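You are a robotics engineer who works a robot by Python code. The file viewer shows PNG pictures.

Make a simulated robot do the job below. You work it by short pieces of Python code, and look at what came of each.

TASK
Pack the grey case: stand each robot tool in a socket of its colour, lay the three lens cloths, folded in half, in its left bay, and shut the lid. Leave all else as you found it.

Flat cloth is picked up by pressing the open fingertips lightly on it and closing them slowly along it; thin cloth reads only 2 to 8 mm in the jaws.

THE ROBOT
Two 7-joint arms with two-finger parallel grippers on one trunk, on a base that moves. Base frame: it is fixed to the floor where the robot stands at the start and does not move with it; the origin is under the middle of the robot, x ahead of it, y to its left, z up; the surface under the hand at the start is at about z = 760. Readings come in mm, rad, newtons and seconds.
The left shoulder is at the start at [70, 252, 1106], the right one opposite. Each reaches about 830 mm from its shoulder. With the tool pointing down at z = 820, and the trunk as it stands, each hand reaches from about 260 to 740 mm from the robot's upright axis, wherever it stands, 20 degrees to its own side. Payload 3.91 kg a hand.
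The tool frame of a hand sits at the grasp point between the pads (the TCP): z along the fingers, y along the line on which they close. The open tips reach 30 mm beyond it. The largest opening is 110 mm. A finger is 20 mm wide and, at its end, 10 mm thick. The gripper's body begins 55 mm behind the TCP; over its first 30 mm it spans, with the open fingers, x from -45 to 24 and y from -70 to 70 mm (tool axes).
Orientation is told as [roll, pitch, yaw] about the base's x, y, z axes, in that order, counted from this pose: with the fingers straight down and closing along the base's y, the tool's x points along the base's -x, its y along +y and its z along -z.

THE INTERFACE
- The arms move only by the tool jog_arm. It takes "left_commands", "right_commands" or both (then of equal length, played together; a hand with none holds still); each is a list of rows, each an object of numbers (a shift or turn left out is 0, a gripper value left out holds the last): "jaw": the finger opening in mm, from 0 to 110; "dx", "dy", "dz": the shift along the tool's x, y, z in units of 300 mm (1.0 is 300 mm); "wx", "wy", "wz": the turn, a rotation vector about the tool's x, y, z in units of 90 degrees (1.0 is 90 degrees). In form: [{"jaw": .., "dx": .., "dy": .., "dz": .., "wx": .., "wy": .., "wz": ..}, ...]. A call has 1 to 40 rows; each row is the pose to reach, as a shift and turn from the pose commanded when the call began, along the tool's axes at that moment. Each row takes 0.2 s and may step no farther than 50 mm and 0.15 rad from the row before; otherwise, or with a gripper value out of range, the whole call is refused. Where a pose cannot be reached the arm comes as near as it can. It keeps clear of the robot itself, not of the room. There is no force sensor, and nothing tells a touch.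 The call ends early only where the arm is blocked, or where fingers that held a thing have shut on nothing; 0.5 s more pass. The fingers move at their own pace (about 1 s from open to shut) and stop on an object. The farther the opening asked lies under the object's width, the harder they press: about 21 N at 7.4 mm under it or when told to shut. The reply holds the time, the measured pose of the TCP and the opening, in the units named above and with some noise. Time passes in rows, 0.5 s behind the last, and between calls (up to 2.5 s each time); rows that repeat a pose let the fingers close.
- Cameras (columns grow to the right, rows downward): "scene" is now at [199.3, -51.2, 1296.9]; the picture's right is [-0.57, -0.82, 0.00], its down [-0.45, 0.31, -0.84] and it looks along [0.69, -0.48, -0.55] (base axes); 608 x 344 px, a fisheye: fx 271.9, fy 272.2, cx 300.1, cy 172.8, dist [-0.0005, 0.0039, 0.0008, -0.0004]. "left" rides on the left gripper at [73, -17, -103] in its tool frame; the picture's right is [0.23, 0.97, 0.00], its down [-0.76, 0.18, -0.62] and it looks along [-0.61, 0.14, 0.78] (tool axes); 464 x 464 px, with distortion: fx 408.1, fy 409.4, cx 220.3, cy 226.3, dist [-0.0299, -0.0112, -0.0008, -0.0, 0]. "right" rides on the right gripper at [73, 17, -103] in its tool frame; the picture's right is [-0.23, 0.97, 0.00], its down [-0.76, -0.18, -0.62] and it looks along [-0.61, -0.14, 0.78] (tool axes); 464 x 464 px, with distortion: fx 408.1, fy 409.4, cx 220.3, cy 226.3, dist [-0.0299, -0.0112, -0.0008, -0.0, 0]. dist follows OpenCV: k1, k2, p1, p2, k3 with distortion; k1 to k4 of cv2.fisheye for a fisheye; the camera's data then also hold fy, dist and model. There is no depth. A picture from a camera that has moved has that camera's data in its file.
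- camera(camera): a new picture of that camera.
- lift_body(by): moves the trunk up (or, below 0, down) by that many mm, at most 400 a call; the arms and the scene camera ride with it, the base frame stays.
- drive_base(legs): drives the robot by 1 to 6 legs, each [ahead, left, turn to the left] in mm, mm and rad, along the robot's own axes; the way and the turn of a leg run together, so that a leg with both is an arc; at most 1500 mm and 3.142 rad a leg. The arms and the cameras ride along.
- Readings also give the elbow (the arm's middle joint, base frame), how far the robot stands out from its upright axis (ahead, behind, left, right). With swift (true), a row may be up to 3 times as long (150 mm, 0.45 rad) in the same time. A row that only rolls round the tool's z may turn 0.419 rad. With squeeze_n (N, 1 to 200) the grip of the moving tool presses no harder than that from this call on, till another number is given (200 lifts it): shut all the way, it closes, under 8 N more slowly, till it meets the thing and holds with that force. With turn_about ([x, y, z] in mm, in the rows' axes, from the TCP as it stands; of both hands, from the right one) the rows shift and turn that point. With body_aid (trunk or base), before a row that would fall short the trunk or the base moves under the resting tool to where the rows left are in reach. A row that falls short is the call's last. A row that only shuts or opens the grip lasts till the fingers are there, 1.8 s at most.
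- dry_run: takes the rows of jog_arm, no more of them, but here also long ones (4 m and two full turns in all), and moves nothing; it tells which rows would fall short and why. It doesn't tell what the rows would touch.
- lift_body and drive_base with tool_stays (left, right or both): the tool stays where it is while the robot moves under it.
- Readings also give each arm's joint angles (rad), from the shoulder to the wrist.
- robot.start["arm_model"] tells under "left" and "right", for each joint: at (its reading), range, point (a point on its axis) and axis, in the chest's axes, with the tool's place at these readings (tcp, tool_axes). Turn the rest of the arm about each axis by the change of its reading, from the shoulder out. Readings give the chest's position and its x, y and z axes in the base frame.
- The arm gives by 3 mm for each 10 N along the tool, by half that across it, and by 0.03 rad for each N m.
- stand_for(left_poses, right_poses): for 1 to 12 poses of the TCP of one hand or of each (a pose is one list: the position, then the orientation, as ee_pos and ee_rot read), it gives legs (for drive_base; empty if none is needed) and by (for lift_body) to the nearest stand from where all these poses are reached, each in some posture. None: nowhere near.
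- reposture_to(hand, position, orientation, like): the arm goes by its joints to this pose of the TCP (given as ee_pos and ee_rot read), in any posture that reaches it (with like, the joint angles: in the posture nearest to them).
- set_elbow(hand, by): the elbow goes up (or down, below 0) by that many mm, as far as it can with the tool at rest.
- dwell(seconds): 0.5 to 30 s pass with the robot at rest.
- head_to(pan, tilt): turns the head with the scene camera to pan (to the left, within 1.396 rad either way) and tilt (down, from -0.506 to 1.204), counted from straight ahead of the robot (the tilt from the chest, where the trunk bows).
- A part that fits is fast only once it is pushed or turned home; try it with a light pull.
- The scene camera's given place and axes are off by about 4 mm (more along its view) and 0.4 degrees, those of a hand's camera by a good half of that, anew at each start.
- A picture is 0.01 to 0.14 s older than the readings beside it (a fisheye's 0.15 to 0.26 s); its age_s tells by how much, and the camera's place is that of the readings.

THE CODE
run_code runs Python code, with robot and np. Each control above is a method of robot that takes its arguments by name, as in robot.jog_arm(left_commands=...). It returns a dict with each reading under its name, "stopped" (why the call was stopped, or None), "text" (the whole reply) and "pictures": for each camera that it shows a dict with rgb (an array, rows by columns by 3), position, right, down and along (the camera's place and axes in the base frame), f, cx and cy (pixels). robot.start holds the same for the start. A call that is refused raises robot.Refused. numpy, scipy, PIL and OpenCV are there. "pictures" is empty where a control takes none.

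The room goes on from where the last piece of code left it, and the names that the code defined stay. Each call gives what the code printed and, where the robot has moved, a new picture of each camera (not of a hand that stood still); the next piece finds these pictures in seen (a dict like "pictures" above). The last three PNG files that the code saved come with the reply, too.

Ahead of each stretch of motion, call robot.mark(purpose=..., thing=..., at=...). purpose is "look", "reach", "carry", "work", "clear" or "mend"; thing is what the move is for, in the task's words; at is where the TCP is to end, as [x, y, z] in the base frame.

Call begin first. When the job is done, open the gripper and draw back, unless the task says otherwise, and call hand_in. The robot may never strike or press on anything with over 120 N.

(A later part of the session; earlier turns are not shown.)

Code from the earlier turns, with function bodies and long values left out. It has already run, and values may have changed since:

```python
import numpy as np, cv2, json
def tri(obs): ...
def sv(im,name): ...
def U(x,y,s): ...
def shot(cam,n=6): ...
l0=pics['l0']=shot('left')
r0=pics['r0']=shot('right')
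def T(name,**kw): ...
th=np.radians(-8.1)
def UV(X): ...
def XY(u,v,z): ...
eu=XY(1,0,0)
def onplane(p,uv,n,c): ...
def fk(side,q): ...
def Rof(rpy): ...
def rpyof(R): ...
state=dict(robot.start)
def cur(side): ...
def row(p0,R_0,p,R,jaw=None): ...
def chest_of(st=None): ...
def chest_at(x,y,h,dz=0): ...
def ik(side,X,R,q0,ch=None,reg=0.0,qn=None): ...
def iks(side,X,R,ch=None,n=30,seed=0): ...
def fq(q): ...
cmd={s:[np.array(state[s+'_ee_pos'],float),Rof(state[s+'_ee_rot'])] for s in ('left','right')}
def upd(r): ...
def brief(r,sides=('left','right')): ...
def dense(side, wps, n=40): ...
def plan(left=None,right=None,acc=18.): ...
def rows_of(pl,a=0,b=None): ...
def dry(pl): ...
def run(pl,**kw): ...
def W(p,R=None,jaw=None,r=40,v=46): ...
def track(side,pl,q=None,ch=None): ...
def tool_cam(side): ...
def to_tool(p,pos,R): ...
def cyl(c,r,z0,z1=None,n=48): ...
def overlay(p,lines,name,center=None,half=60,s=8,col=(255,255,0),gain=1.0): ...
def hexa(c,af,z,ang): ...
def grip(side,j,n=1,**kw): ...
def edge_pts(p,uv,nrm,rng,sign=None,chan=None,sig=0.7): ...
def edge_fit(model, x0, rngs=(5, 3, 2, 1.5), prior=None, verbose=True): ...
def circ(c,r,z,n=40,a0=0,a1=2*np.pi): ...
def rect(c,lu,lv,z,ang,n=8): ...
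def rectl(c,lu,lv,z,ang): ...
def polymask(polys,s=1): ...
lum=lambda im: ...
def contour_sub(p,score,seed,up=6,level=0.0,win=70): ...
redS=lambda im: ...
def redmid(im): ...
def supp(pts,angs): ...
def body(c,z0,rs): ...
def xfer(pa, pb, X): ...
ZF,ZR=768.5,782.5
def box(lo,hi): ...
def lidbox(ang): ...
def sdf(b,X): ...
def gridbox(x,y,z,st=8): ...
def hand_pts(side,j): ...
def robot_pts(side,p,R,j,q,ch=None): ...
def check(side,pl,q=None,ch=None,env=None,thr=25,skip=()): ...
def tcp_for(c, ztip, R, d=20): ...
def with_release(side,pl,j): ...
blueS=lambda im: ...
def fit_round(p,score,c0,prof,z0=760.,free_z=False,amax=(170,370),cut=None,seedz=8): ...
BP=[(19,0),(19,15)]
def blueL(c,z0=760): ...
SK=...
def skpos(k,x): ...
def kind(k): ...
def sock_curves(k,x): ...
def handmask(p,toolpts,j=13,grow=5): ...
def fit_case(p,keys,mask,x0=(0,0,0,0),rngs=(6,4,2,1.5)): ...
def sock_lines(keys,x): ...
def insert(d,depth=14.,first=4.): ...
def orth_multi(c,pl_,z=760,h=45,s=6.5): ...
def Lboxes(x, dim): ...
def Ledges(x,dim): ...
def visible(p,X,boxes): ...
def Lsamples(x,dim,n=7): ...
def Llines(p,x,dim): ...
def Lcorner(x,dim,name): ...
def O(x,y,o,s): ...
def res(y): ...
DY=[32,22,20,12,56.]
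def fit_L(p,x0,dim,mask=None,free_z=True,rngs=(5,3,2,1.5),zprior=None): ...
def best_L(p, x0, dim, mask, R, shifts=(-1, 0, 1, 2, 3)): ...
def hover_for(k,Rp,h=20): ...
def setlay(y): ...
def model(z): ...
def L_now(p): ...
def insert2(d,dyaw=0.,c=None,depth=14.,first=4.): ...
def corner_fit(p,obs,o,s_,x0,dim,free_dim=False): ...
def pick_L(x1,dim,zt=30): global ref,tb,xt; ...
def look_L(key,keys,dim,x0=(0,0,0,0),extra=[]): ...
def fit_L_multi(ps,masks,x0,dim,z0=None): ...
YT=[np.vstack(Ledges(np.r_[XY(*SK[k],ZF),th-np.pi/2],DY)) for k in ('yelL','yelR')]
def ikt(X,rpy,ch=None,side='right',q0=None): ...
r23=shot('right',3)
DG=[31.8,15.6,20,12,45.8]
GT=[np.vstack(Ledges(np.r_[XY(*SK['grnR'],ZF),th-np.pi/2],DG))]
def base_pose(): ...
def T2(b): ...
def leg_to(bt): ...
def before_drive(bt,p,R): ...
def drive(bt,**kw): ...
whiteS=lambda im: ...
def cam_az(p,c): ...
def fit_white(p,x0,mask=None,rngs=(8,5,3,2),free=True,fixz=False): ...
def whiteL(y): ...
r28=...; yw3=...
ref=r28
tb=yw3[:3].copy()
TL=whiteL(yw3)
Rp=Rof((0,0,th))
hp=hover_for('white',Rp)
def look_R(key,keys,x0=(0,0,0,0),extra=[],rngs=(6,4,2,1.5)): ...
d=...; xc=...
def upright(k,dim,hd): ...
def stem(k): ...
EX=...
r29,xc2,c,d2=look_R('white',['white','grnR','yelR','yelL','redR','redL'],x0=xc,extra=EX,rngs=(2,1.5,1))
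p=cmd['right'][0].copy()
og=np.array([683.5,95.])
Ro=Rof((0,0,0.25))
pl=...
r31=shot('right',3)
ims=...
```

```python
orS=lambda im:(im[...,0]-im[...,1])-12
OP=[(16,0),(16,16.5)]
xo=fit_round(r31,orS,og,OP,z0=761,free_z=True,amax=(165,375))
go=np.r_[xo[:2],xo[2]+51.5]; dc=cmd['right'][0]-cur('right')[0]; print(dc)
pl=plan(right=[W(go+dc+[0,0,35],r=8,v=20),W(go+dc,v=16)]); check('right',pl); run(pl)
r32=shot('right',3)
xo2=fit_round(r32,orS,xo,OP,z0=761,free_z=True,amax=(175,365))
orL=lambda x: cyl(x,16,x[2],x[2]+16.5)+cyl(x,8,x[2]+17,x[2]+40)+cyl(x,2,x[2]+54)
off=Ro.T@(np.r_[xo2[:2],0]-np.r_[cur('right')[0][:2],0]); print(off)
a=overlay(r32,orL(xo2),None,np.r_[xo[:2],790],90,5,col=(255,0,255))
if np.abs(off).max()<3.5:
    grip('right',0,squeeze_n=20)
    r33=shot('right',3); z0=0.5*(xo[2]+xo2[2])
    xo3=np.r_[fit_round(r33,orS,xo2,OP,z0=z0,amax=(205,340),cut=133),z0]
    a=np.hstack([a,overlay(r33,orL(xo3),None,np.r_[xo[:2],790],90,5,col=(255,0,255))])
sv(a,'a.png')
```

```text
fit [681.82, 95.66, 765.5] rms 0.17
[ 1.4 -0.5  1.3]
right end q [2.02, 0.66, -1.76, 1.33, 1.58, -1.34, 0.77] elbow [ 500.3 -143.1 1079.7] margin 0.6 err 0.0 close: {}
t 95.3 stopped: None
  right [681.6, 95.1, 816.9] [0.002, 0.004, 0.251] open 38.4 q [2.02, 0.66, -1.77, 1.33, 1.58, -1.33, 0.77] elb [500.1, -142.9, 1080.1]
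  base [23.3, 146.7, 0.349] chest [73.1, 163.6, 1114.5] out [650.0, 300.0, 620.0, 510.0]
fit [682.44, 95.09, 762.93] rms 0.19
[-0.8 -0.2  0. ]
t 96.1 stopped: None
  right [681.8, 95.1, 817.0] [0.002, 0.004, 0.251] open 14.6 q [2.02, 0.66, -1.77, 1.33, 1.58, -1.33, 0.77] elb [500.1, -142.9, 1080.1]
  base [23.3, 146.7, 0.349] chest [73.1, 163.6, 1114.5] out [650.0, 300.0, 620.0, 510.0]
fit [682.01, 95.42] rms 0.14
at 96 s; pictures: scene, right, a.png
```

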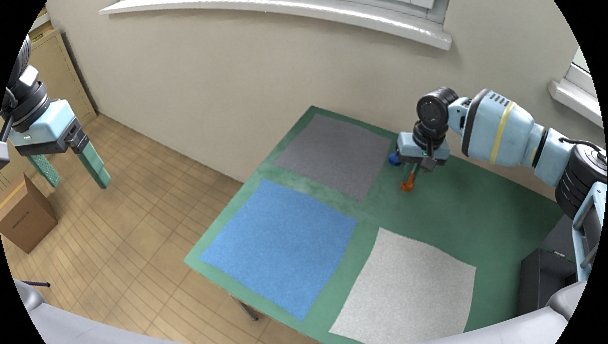

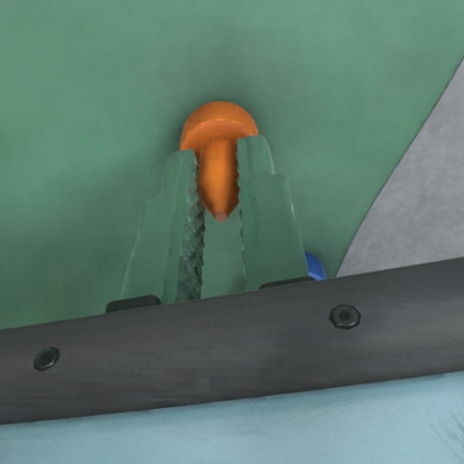

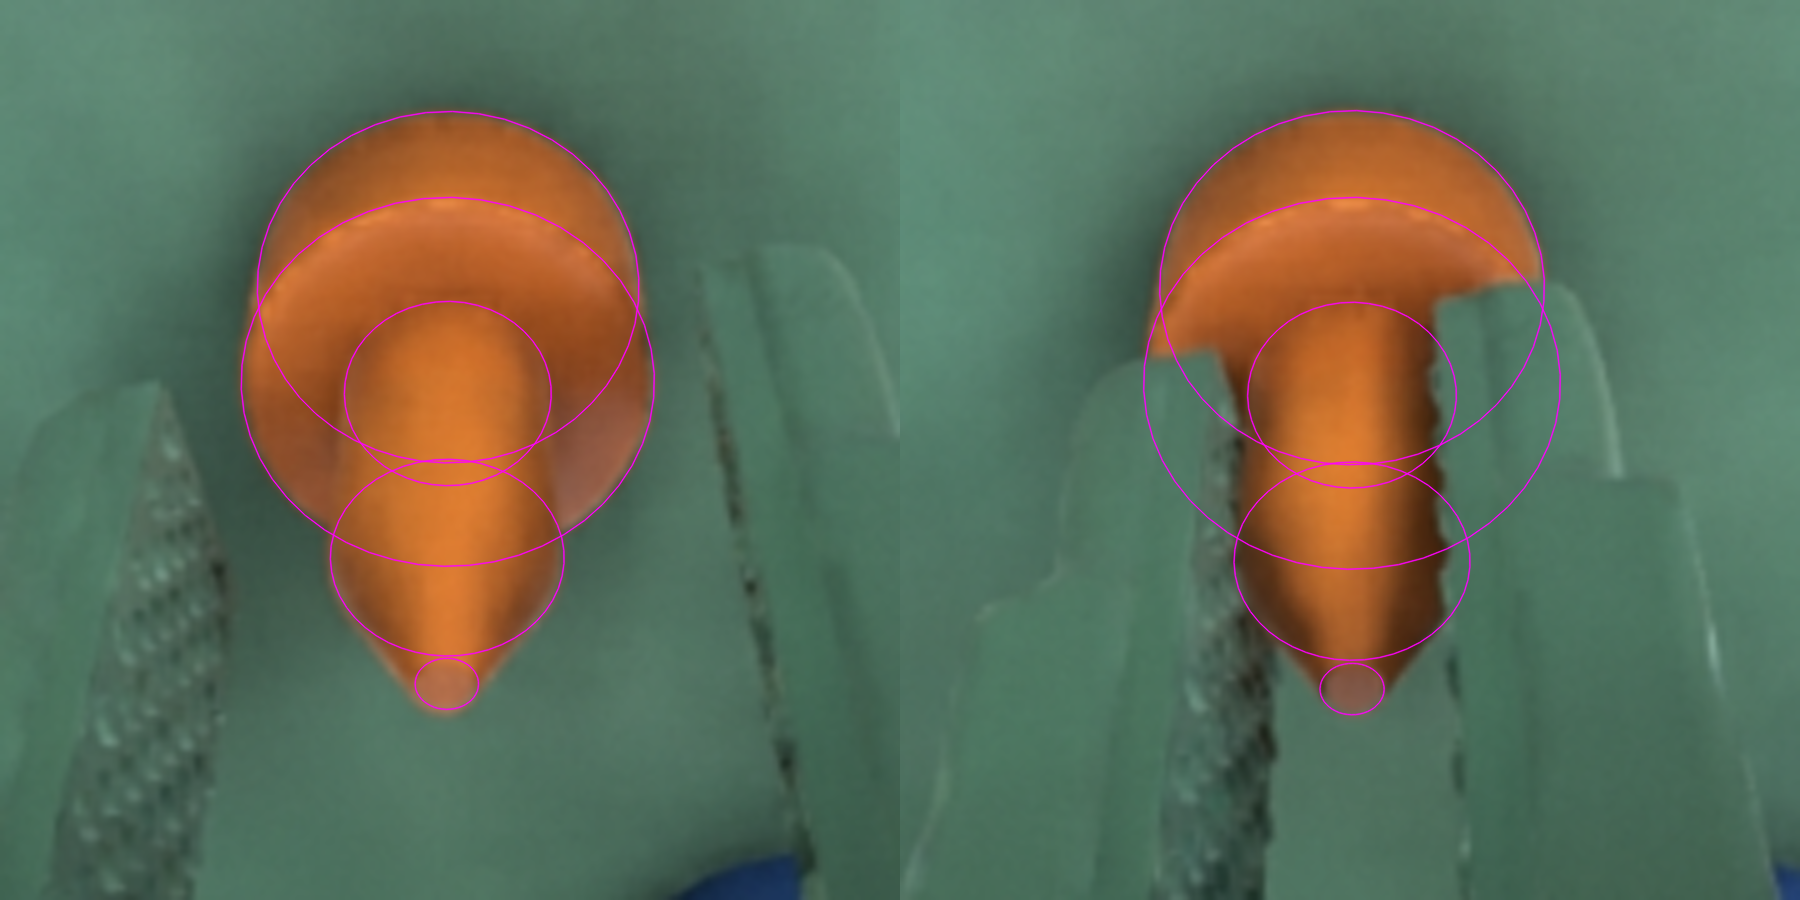

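```python
xo3=np.r_[fit_round(r33,orS,xo2,[(16.2,0),(16.2,16.5)],z0=761.8,amax=(205,340),cut=133),761.8]
ref=r33; tb=xo3.copy(); TL=orL(xo3)
CO=np.array([-2.1,1.5,-1.5])
Rp=Rof((0,0,th)); hp=hover_for('orange',Rp)+CO
robot.mark(purpose="carry", thing="orange robot tool to the orange socket", at=(hp-[0,0,34]).tolist())
pl=plan(right=[W(cmd['right'][0]+[-5,-3,55],r=25),W([510,-130,920],Rof((0,0,0.1)),r=120),W([435,-390,920],Rof((0,0,-0.05)),r=80),W(hp+[-3,12,58],Rp,r=30),W(hp,Rp)])
check('right',pl,thr=30)
EX.append(np.vstack(cyl(XY(*SK['white'],0),12,ZR+3,ZF+52)))
if dry(pl):
    run(pl)
    r34,xc,c,d=look_R('orange',['orange','redR','blueR','redL','blueL','yelR'],x0=np.r_[CO,0],extra=EX)
```

```text
fit [683.14, 95.44] rms 0.12
tool in hand [-1.4  0.  55.2]
right end q [2.32, 2.05, -1.8, 1.2, 1.48, -1.51, -0.35] elbow [ 164.7 -399.3 1067.4] margin 0.31 err 0.0 close: {('finger', 'wallR'): (27, 19)}
20 rows; dry: every row is in reach
t 100.5 stopped: None
  right [420.0, -568.9, 855.6] [-0.002, 0.004, -0.14] open 14.6 q [2.29, 2.05, -1.8, 1.21, 1.49, -1.5, -0.34] elb [164.0, -400.0, 1070.9]
  base [23.3, 146.7, 0.349] chest [73.1, 163.9, 1113.7] out [450.0, 300.0, 620.0, 870.0]
n 150 med res 0.2
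case [-1.741, 1.47, -1.778, 0.001]
tool [ 421.2 -569.9  800.6] shift [  2.3   0.8 -19.9]
a.png origin 0 0 scale 3.2
at 101 s; pictures: scene, right, a.png
```

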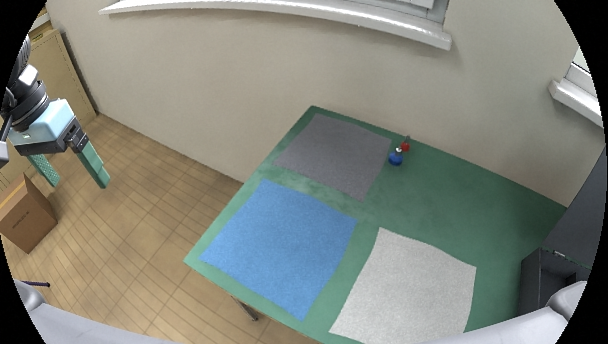

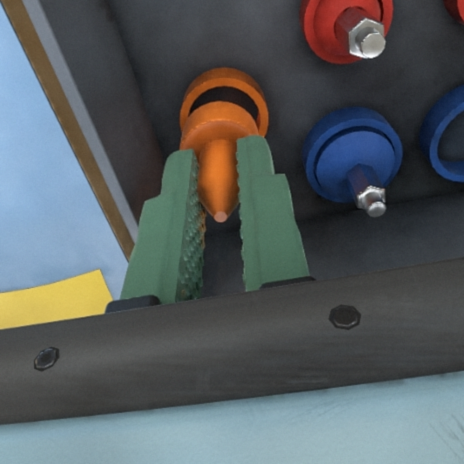

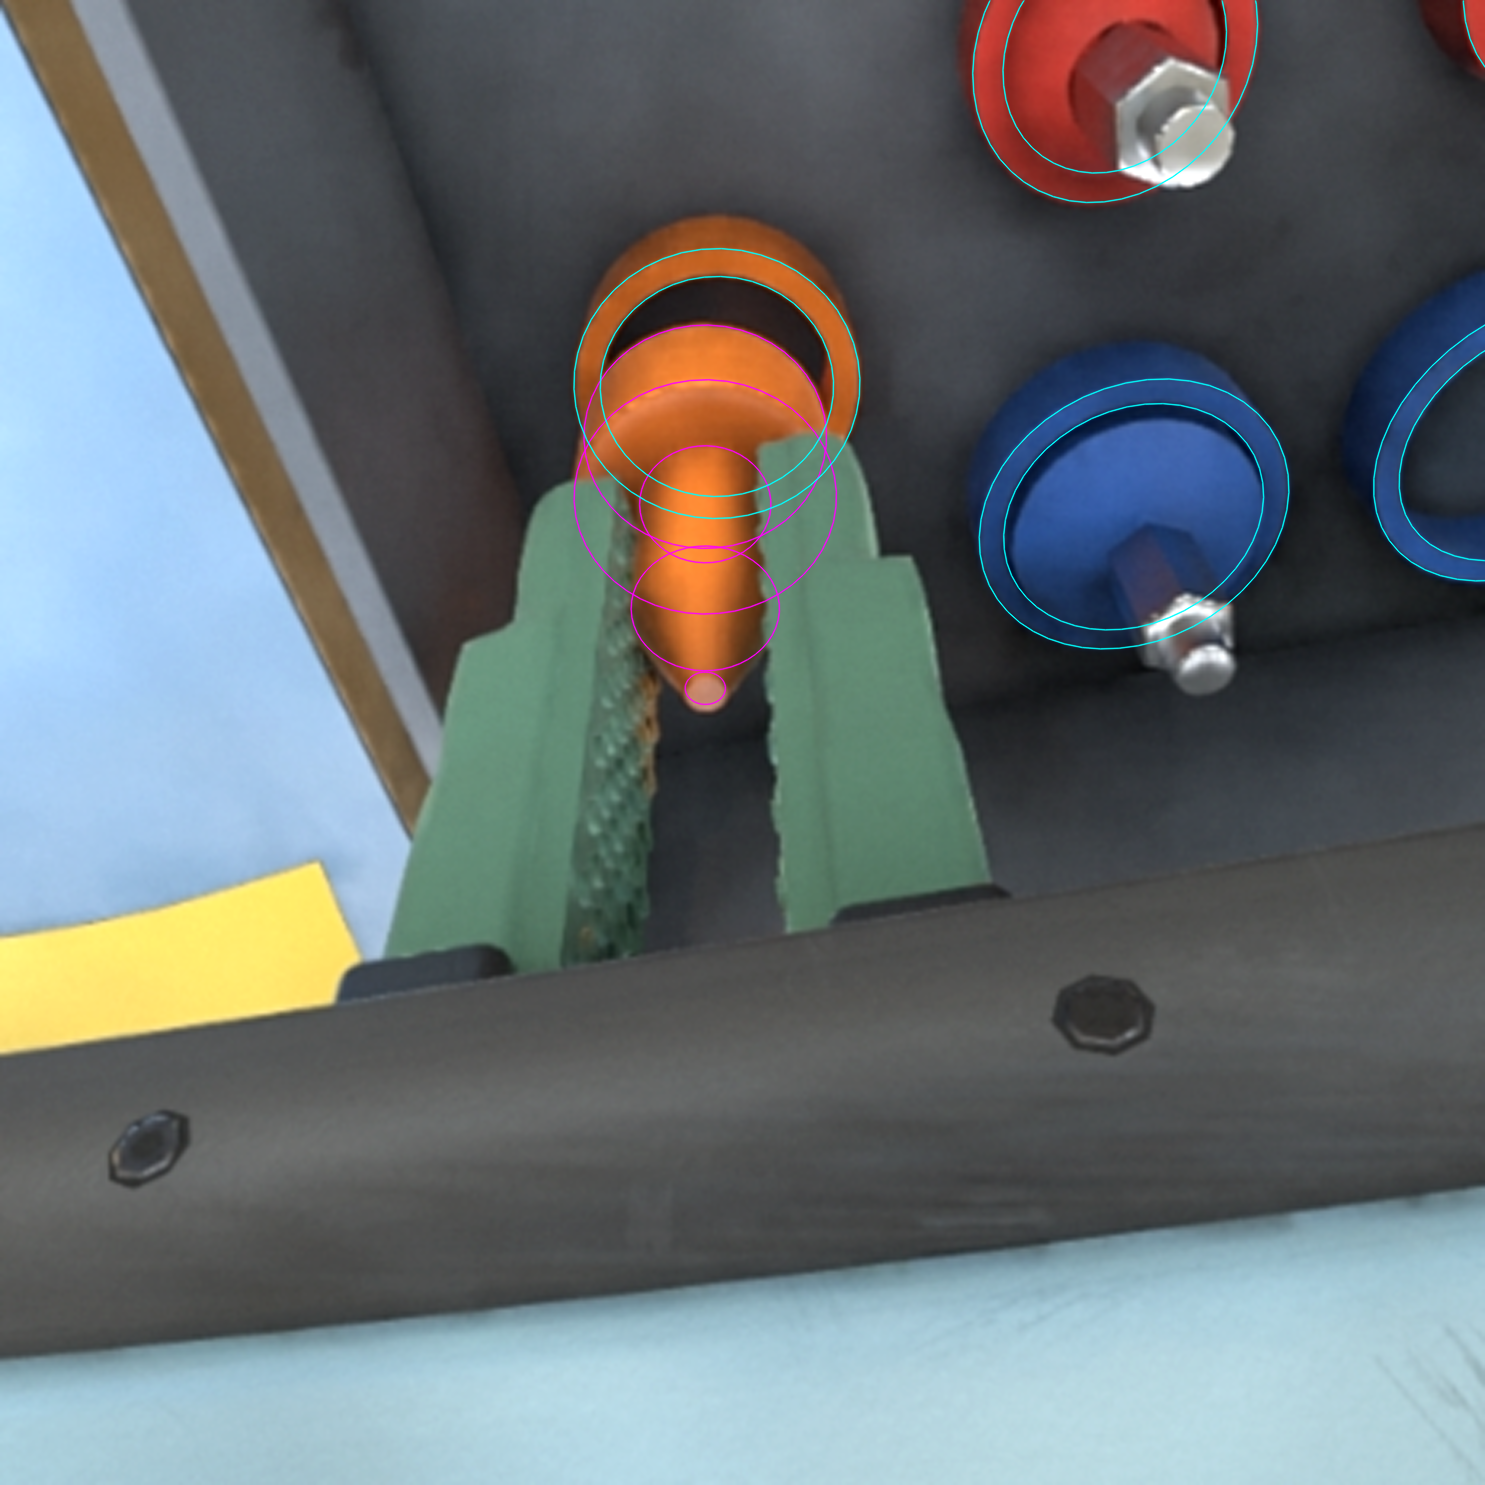

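```python
ok=insert2(d)
r35=shot('right',3); overlay(r35,[xfer(ref,r35,l) for l in TL[1:]],'a.png',(220,150),100,5,col=(255,0,255));
b1=np.array([763,135.]); rd1=np.array([822,113.])
overlay(r31,blueL(b1,762)+cyl(rd1,13,762,780),'b.png',(260,250),70,7,col=(255,0,255));
```

```text
t 101.6 stopped: None
  right [423.2, -568.2, 832.3] [-0.002, 0.004, -0.14] open 14.6 q [2.31, 2.04, -1.88, 1.18, 1.51, -1.43, -0.35] elb [169.0, -399.1, 1066.8]
  base [23.3, 146.7, 0.349] chest [73.2, 163.8, 1113.7] out [450.0, 300.0, 620.0, 870.0]
held up by 0.6
t 102.9 stopped: None
  right [422.2, -568.1, 822.1] [-0.002, 0.004, -0.14] open 14.6 q [2.32, 2.04, -1.92, 1.18, 1.52, -1.41, -0.35] elb [170.2, -398.9, 1064.9]
  base [23.3, 146.7, 0.349] chest [73.2, 163.9, 1113.7] out [450.0, 300.0, 620.0, 870.0]
held up by 0.4
a.png origin 120 50 scale 5
b.png origin 190 180 scale 7
at 103 s; pictures: scene, right, a.png, b.png
```

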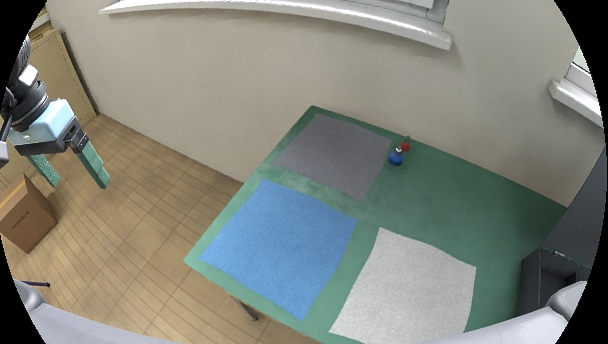

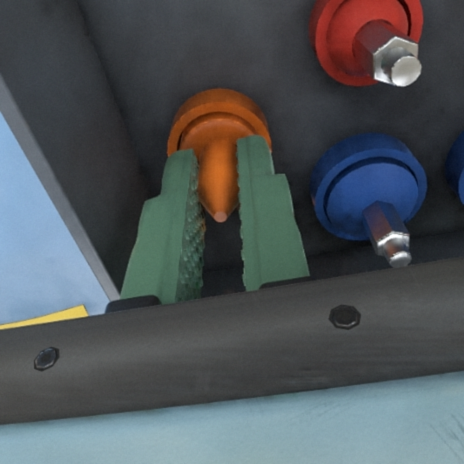

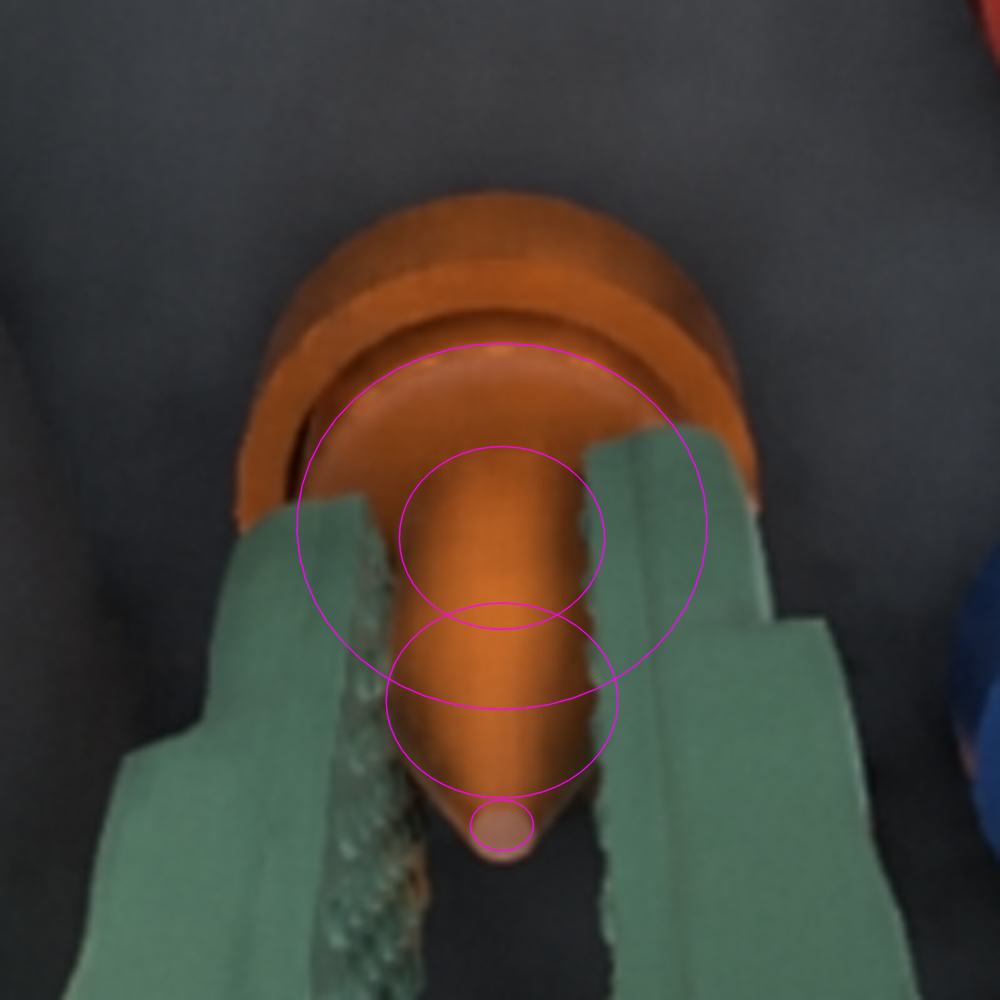

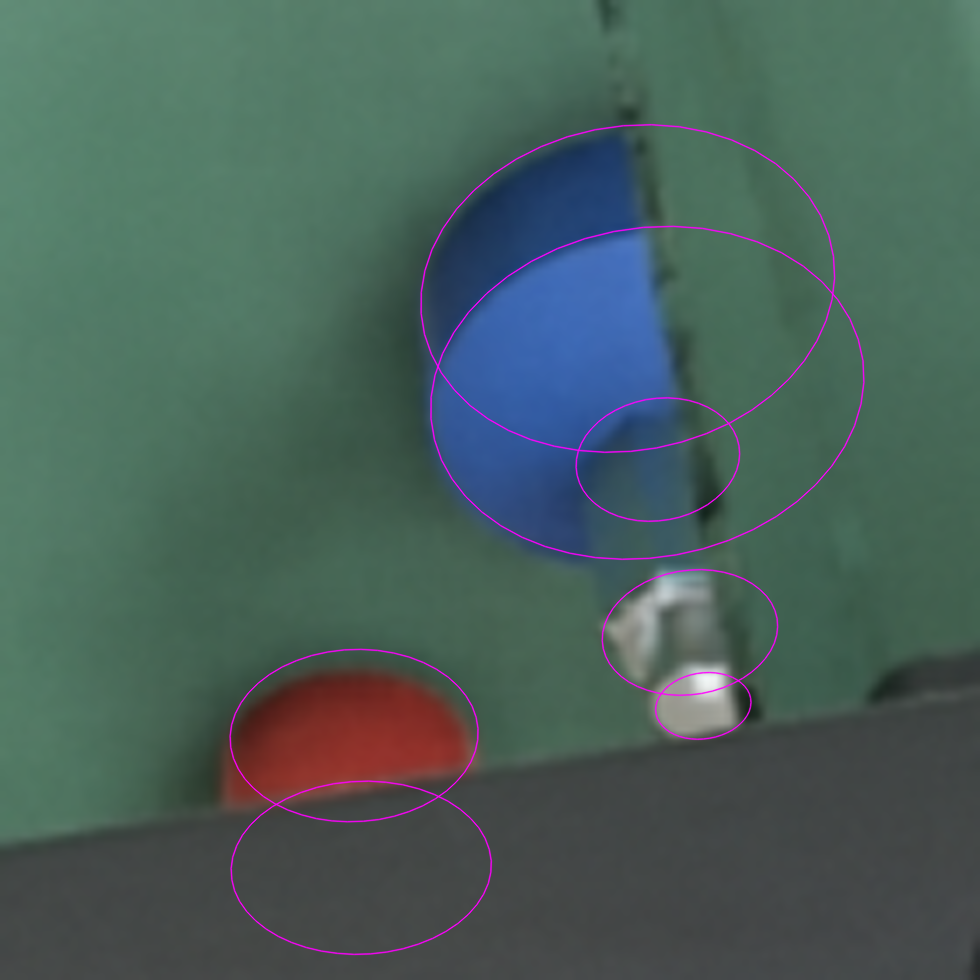

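```python
p=cmd['right'][0].copy()
robot.mark(purpose="clear", thing="orange robot tool", at=p.tolist())
grip('right',28)
b1=np.array([763.5,134.5]); Rb=Rof((0,-0.2,0.25)); gp=tcp_for(b1,790,Rb,d=18)
robot.mark(purpose="reach", thing="far blue robot tool", at=gp.tolist())
pl=plan(right=[W(p+[-2,3,78],r=35),W([435,-390,902],Rof((0,-0.05,-0.05)),r=80),W([520,-120,902],Rof((0,-0.1,0.1)),jaw=34,r=100),W(gp+[-22,-14,68],Rb,r=25),W(gp+[-7,-2,44],Rb)])
check('right',pl,thr=30)
if dry(pl): run(pl)
r36=shot('right',3)
x=fit_round(r36,blueS,b1,BP,z0=762,free_z=True,amax=(130,410))
overlay(r36,blueL(x,x[2]),'a.png',np.r_[b1,785],80,7,col=(255,0,255));
```

```text
t 103.5 stopped: None
  right [422.4, -569.1, 821.9] [-0.002, 0.004, -0.14] open 27.6 q [2.32, 2.04, -1.92, 1.17, 1.52, -1.4, -0.35] elb [171.0, -399.1, 1065.0]
  base [23.3, 146.7, 0.349] chest [73.2, 163.8, 1113.7] out [450.0, 300.0, 620.0, 870.0]
right end q [2.09, 0.54, -1.77, 1.13, 1.53, -1.24, 0.71] elbow [ 507.9 -102.4 1100.2] margin 0.27 err 0.0 close: {('finger', 'wallR'): (11, 0)}
22 rows; dry: every row is in reach
t 109.0 stopped: None
  right [749.5, 130.0, 861.8] [0.0, -0.199, 0.251] open 33.8 q [2.09, 0.55, -1.77, 1.13, 1.52, -1.24, 0.71] elb [508.0, -104.1, 1099.0]
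  base [23.3, 146.7, 0.349] chest [73.2, 163.7, 1114.4] out [710.0, 300.0, 620.0, 470.0]
fit [761.66, 134.34, 766.91] rms 0.2
a.png origin 140 29 scale 7
at 109 s; pictures: scene, right, a.png
```

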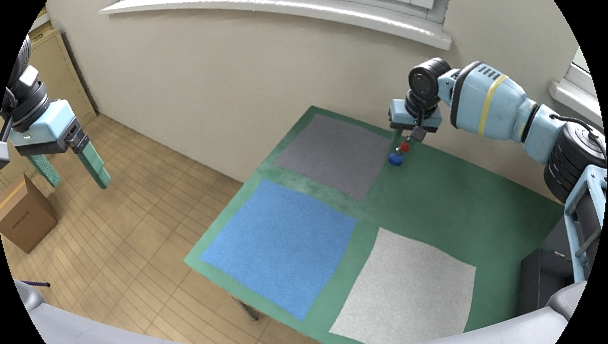

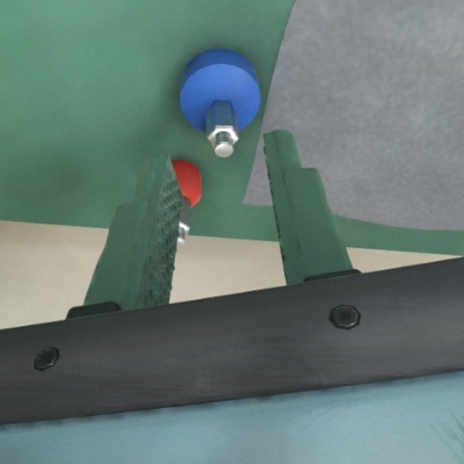

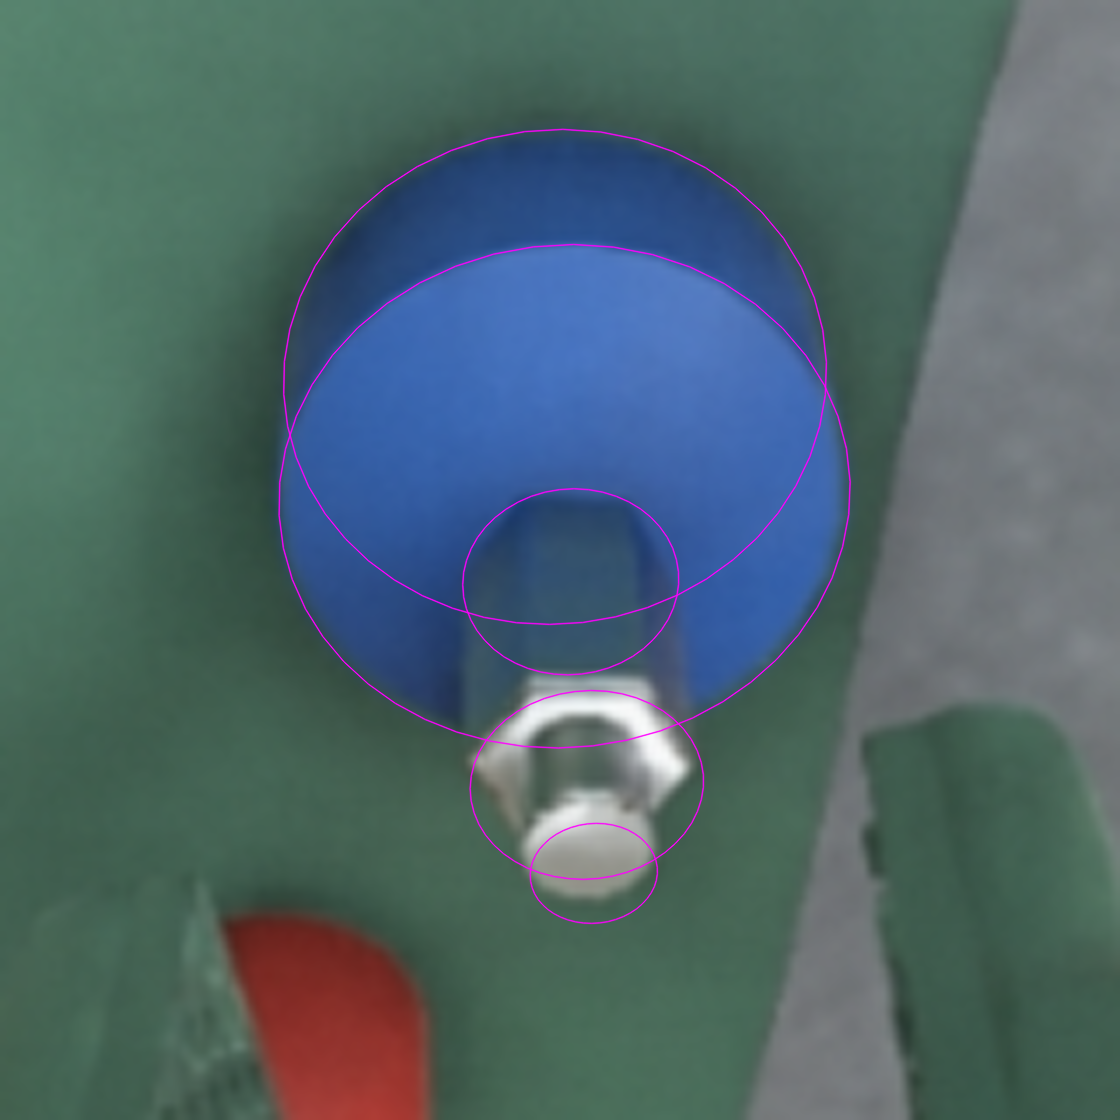

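```python
BP2=[(19.15,0),(19.15,15)]
x=fit_round(r36,blueS,b1,[(19.25,0),(19.25,15)],z0=763.5,amax=(130,410))
Rb=Rof((0,-0.2,0.52)); gp=tcp_for(x,791,Rb,d=18); dc=cmd['right'][0]-cur('right')[0]; print(dc)
pl=plan(right=[W(gp+dc+[-1,0,32],Rb,r=8,v=22),W(gp+dc,v=16)]); check('right',pl); run(pl)
r37=shot('right',3)
x2=fit_round(r37,blueS,x,BP,free_z=True,amax=(175,365))
off=Rb.T@(np.r_[x2[:2],803]-cur('right')[0]); print(off)
a=overlay(r37,blueL(x2,x2[2]),None,np.r_[x[:2],790],90,5,col=(255,0,255))
if np.abs(off[:2]).max()<3.5:
    grip('right',0,squeeze_n=20)
    r38=shot('right',3); z0=x2[2]-1.2
    x3=np.r_[fit_round(r38,blueS,x2,BP2,z0=z0,amax=(205,340),cut=128),z0]
    a=np.hstack([a,overlay(r38,blueL(x3,z0),None,np.r_[x[:2],790],90,5,col=(255,0,255))])
sv(a,'a.png')
```

```text
fit [763.59, 134.57] rms 0.36
[1.2 1.  1.6]
right end q [2.0, 0.51, -1.75, 1.02, 1.55, -1.16, 0.36] elbow [ 507.5  -92.9 1074.6] margin 0.77 err 0.0 close: {}
t 110.9 stopped: None
  right [757.5, 132.6, 820.7] [0.004, -0.197, 0.52] open 33.8 q [2.0, 0.52, -1.75, 1.03, 1.56, -1.16, 0.36] elb [507.0, -94.0, 1075.1]
  base [23.3, 146.7, 0.349] chest [73.1, 163.7, 1114.8] out [720.0, 300.0, 620.0, 460.0]
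fit [761.23, 135.28, 764.95] rms 0.25
[-1.   0.5 18.3]
t 111.4 stopped: None
  right [757.7, 132.0, 820.7] [0.004, -0.197, 0.518] open 12.7 q [2.0, 0.52, -1.75, 1.03, 1.56, -1.16, 0.36] elb [506.8, -95.0, 1074.8]
  base [23.3, 146.7, 0.349] chest [73.1, 163.7, 1114.8] out [720.0, 300.0, 620.0, 460.0]
fit [762.26, 135.37] rms 0.14
at 111 s; pictures: scene, right, a.png
```

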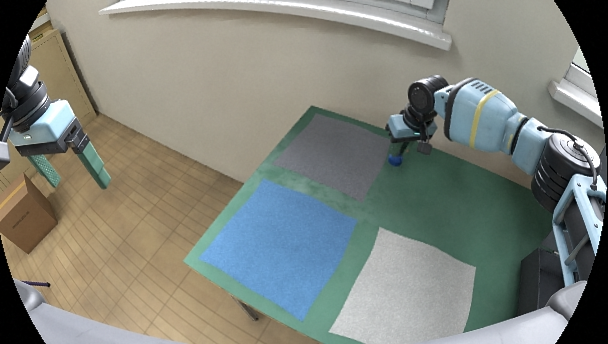

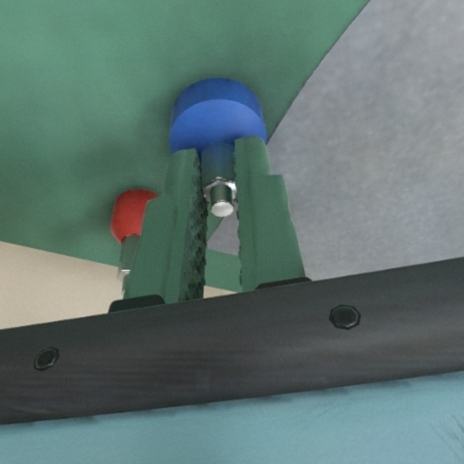

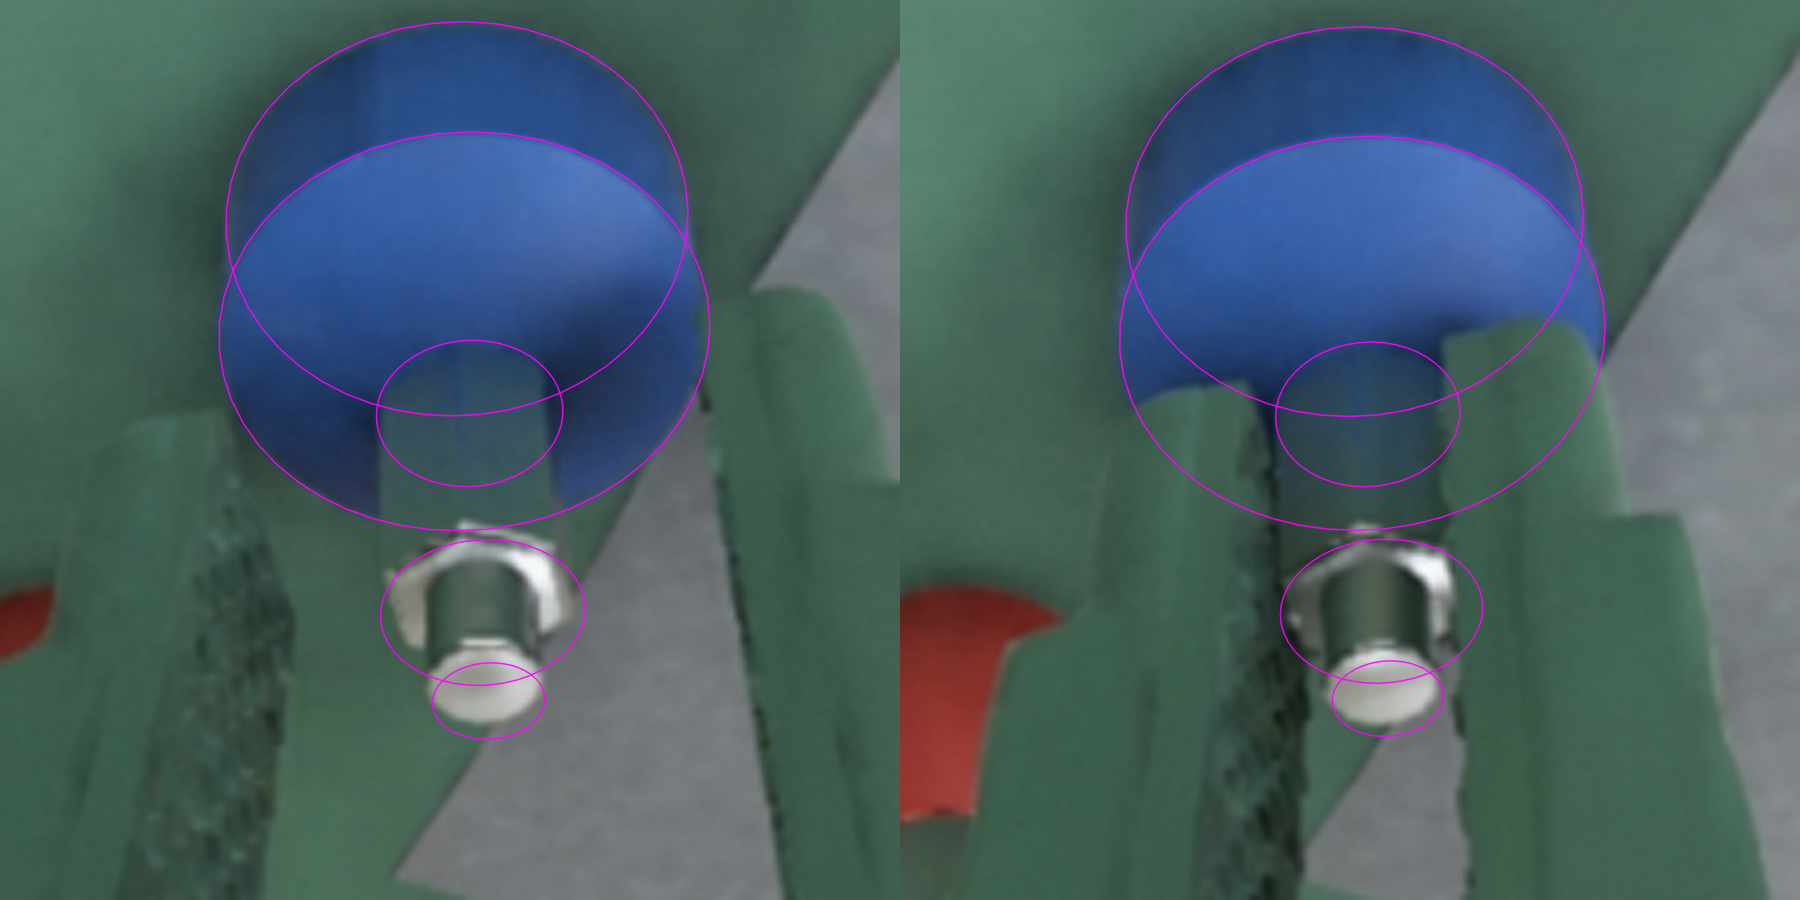

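```python
ref=r38; tb=x3.copy(); TL=blueL(x3,x3[2])
Rp=Rof((0,-0.2,th)); hp=hover_for('blueL',Rp)+CO
robot.mark(purpose="carry", thing="blue robot tool to a blue socket", at=(hp-[0,0,34]).tolist())
pl=plan(right=[W(cmd['right'][0]+[-8,-3,60],r=25),W([505,-110,924],Rof((0,-0.2,0.15)),r=120),W(hp+[-14,20,62],Rp,r=35),W(hp,Rp)])
check('right',pl,thr=30)
EX.append(np.vstack(cyl(XY(*SK['orange'],0),9,ZR+3,ZF+54)))
if dry(pl):
    run(pl)
    r39,xc,c,d=look_R('blueL',['orange','redR','blueR','redL','blueL'],x0=np.r_[CO,0],extra=EX)
```

```text
tool in hand [ 5.8  0.7 56.9]
right end q [2.36, 2.17, -1.83, 1.71, 1.4, -1.36, 0.05] elbow [ 128.5 -393.9 1052.6] margin 0.18 err 0.0 close: {}
20 rows; dry: every row is in reach
t 116.0 stopped: None
  right [468.2, -457.7, 857.1] [0.0, -0.196, -0.143] open 12.7 q [2.37, 2.17, -1.84, 1.71, 1.4, -1.36, 0.05] elb [128.0, -394.0, 1052.0]
  base [23.3, 146.7, 0.349] chest [73.1, 163.6, 1114.9] out [450.0, 300.0, 620.0, 770.0]
n 107 med res 0.2
case [-1.215, 1.013, -0.949, -0.002]
tool [ 473.2 -458.9  800.2] shift [  2.5   1.3 -18.7]
a.png origin 0 0 scale 3.2
at 116 s; pictures: scene, right, a.png
```

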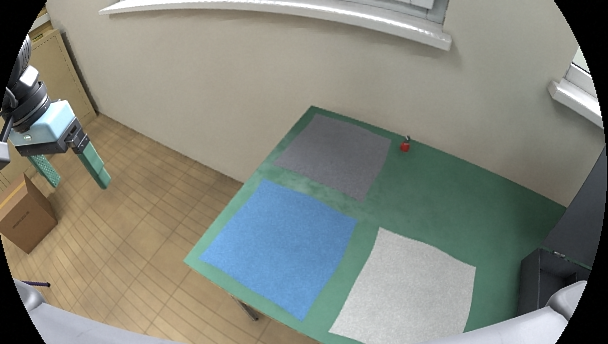

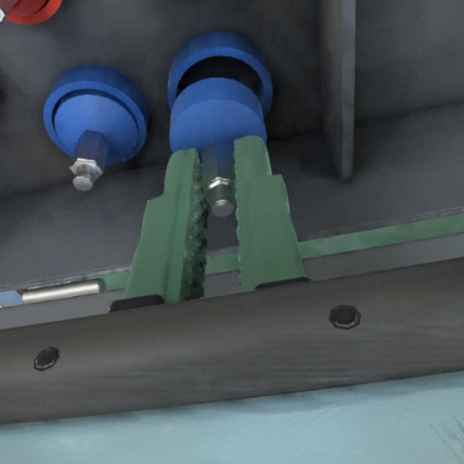

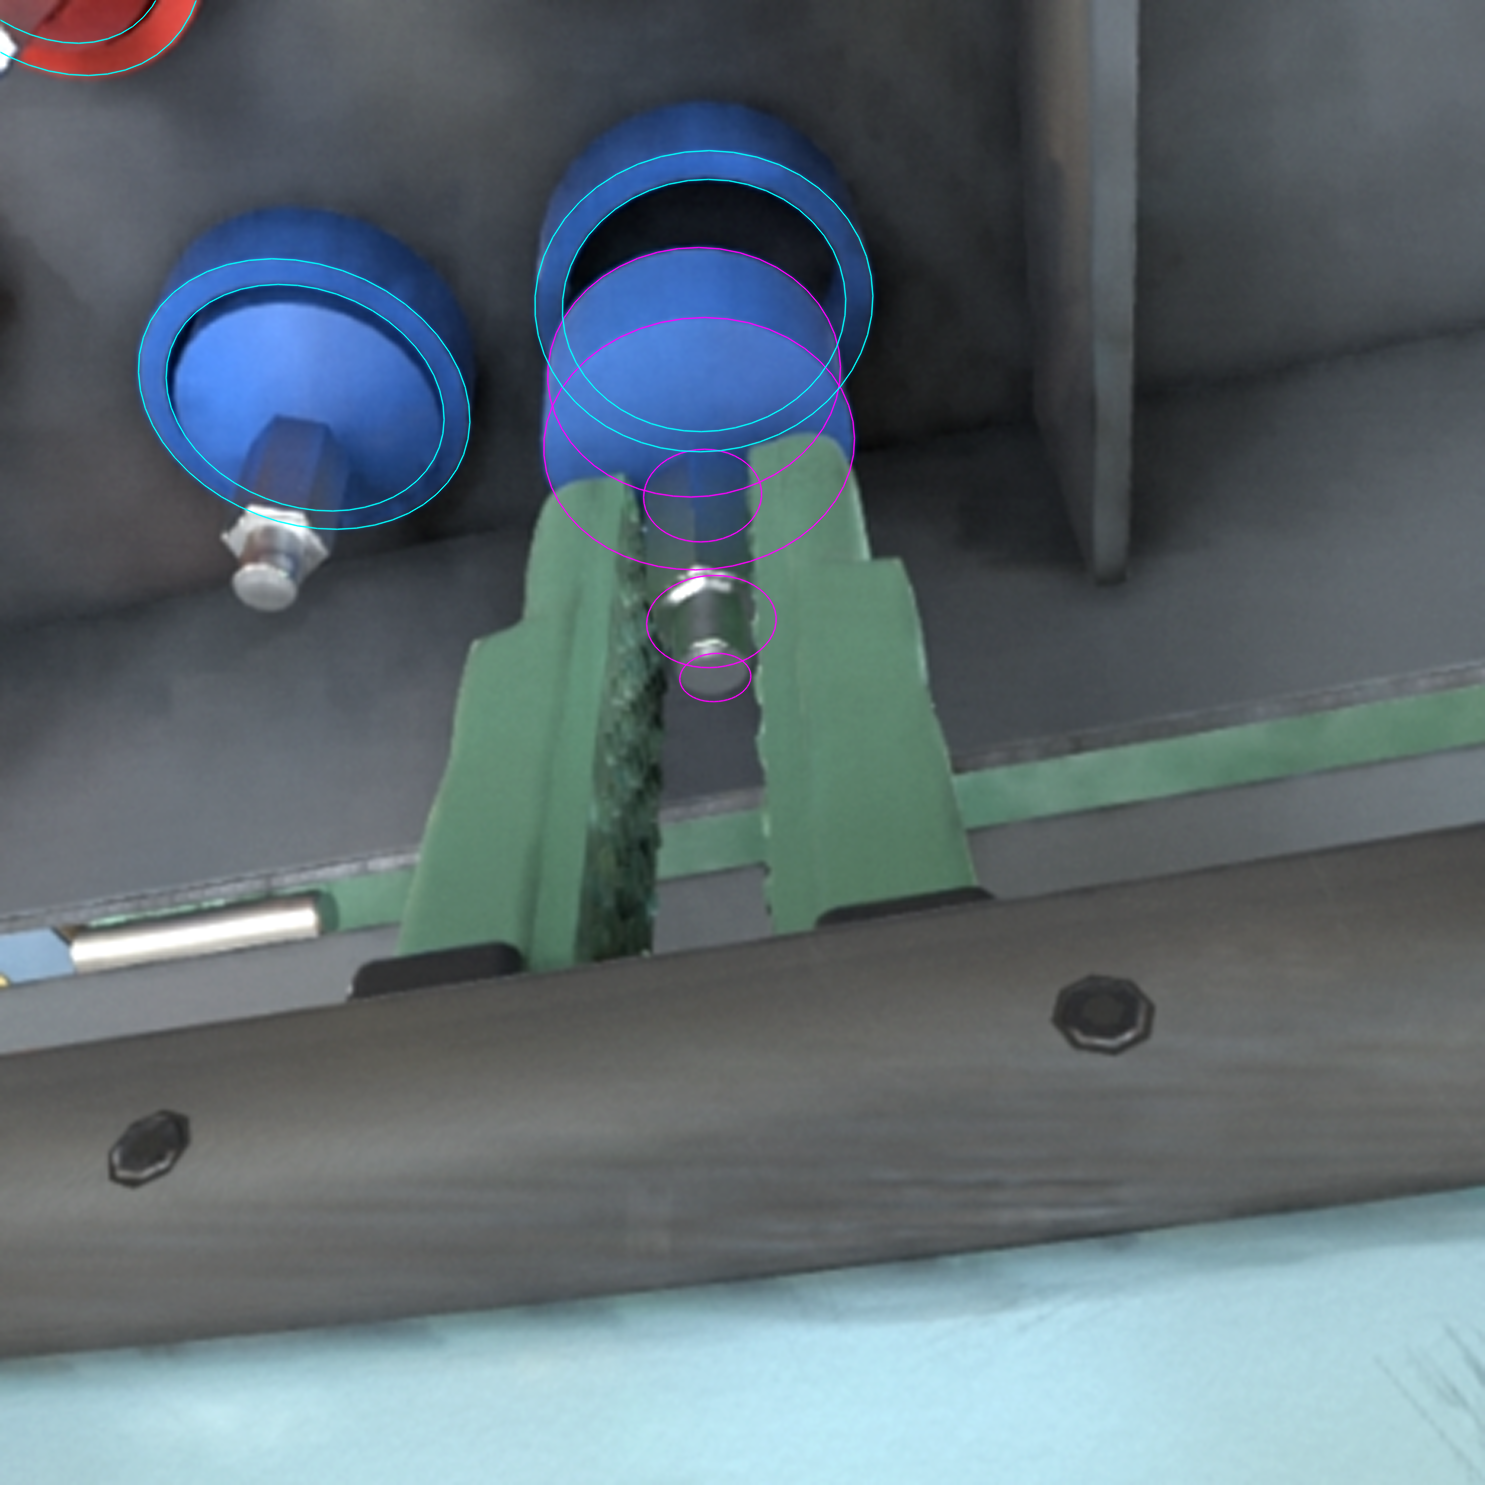

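```python
ok=insert2(d)
r40=shot('right',3); overlay(r40,[xfer(ref,r40,l) for l in TL[1:]],'a.png',(220,150),100,5,col=(255,0,255),gain=1.3);
print('hinge',[UV(x) for x in [tri([(r39,U(72,957,3.2)),(r0,U(351,568,2.5))])[0],tri([(r39,U(322,917,3.2)),(r0,U(425,565,2.5))])[0]]])
print('back rim',UV(onplane(r39,U(1400,675,3.2),eu,576)),'div end',UV(onplane(r39,U(1110,580,3.2),eu,576)))
```

```text
t 117.0 stopped: None
  right [470.9, -456.4, 834.4] [0.0, -0.196, -0.143] open 12.7 q [2.37, 2.16, -1.91, 1.69, 1.39, -1.29, 0.05] elb [132.0, -394.0, 1051.0]
  base [23.3, 146.7, 0.349] chest [73.1, 163.6, 1114.9] out [450.0, 300.0, 620.0, 770.0]
held up by -0.0
t 117.6 stopped: None
  right [471.1, -456.4, 826.4] [0.0, -0.196, -0.143] open 12.7 q [2.37, 2.15, -1.93, 1.68, 1.39, -1.27, 0.05] elb [133.1, -394.1, 1049.9]
  base [23.3, 146.7, 0.349] chest [72.9, 163.8, 1114.9] out [450.0, 300.0, 620.0, 770.0]
held up by 2.0
a.png origin 120 50 scale 5
hinge [array([ 581.5, -495. ,  841.5]), array([ 586.6, -457.4,  837.7])]
back rim [ 576.  -305.   834.4] div end [ 576.  -335.9  807.9]
at 118 s; pictures: scene, right, a.png
```

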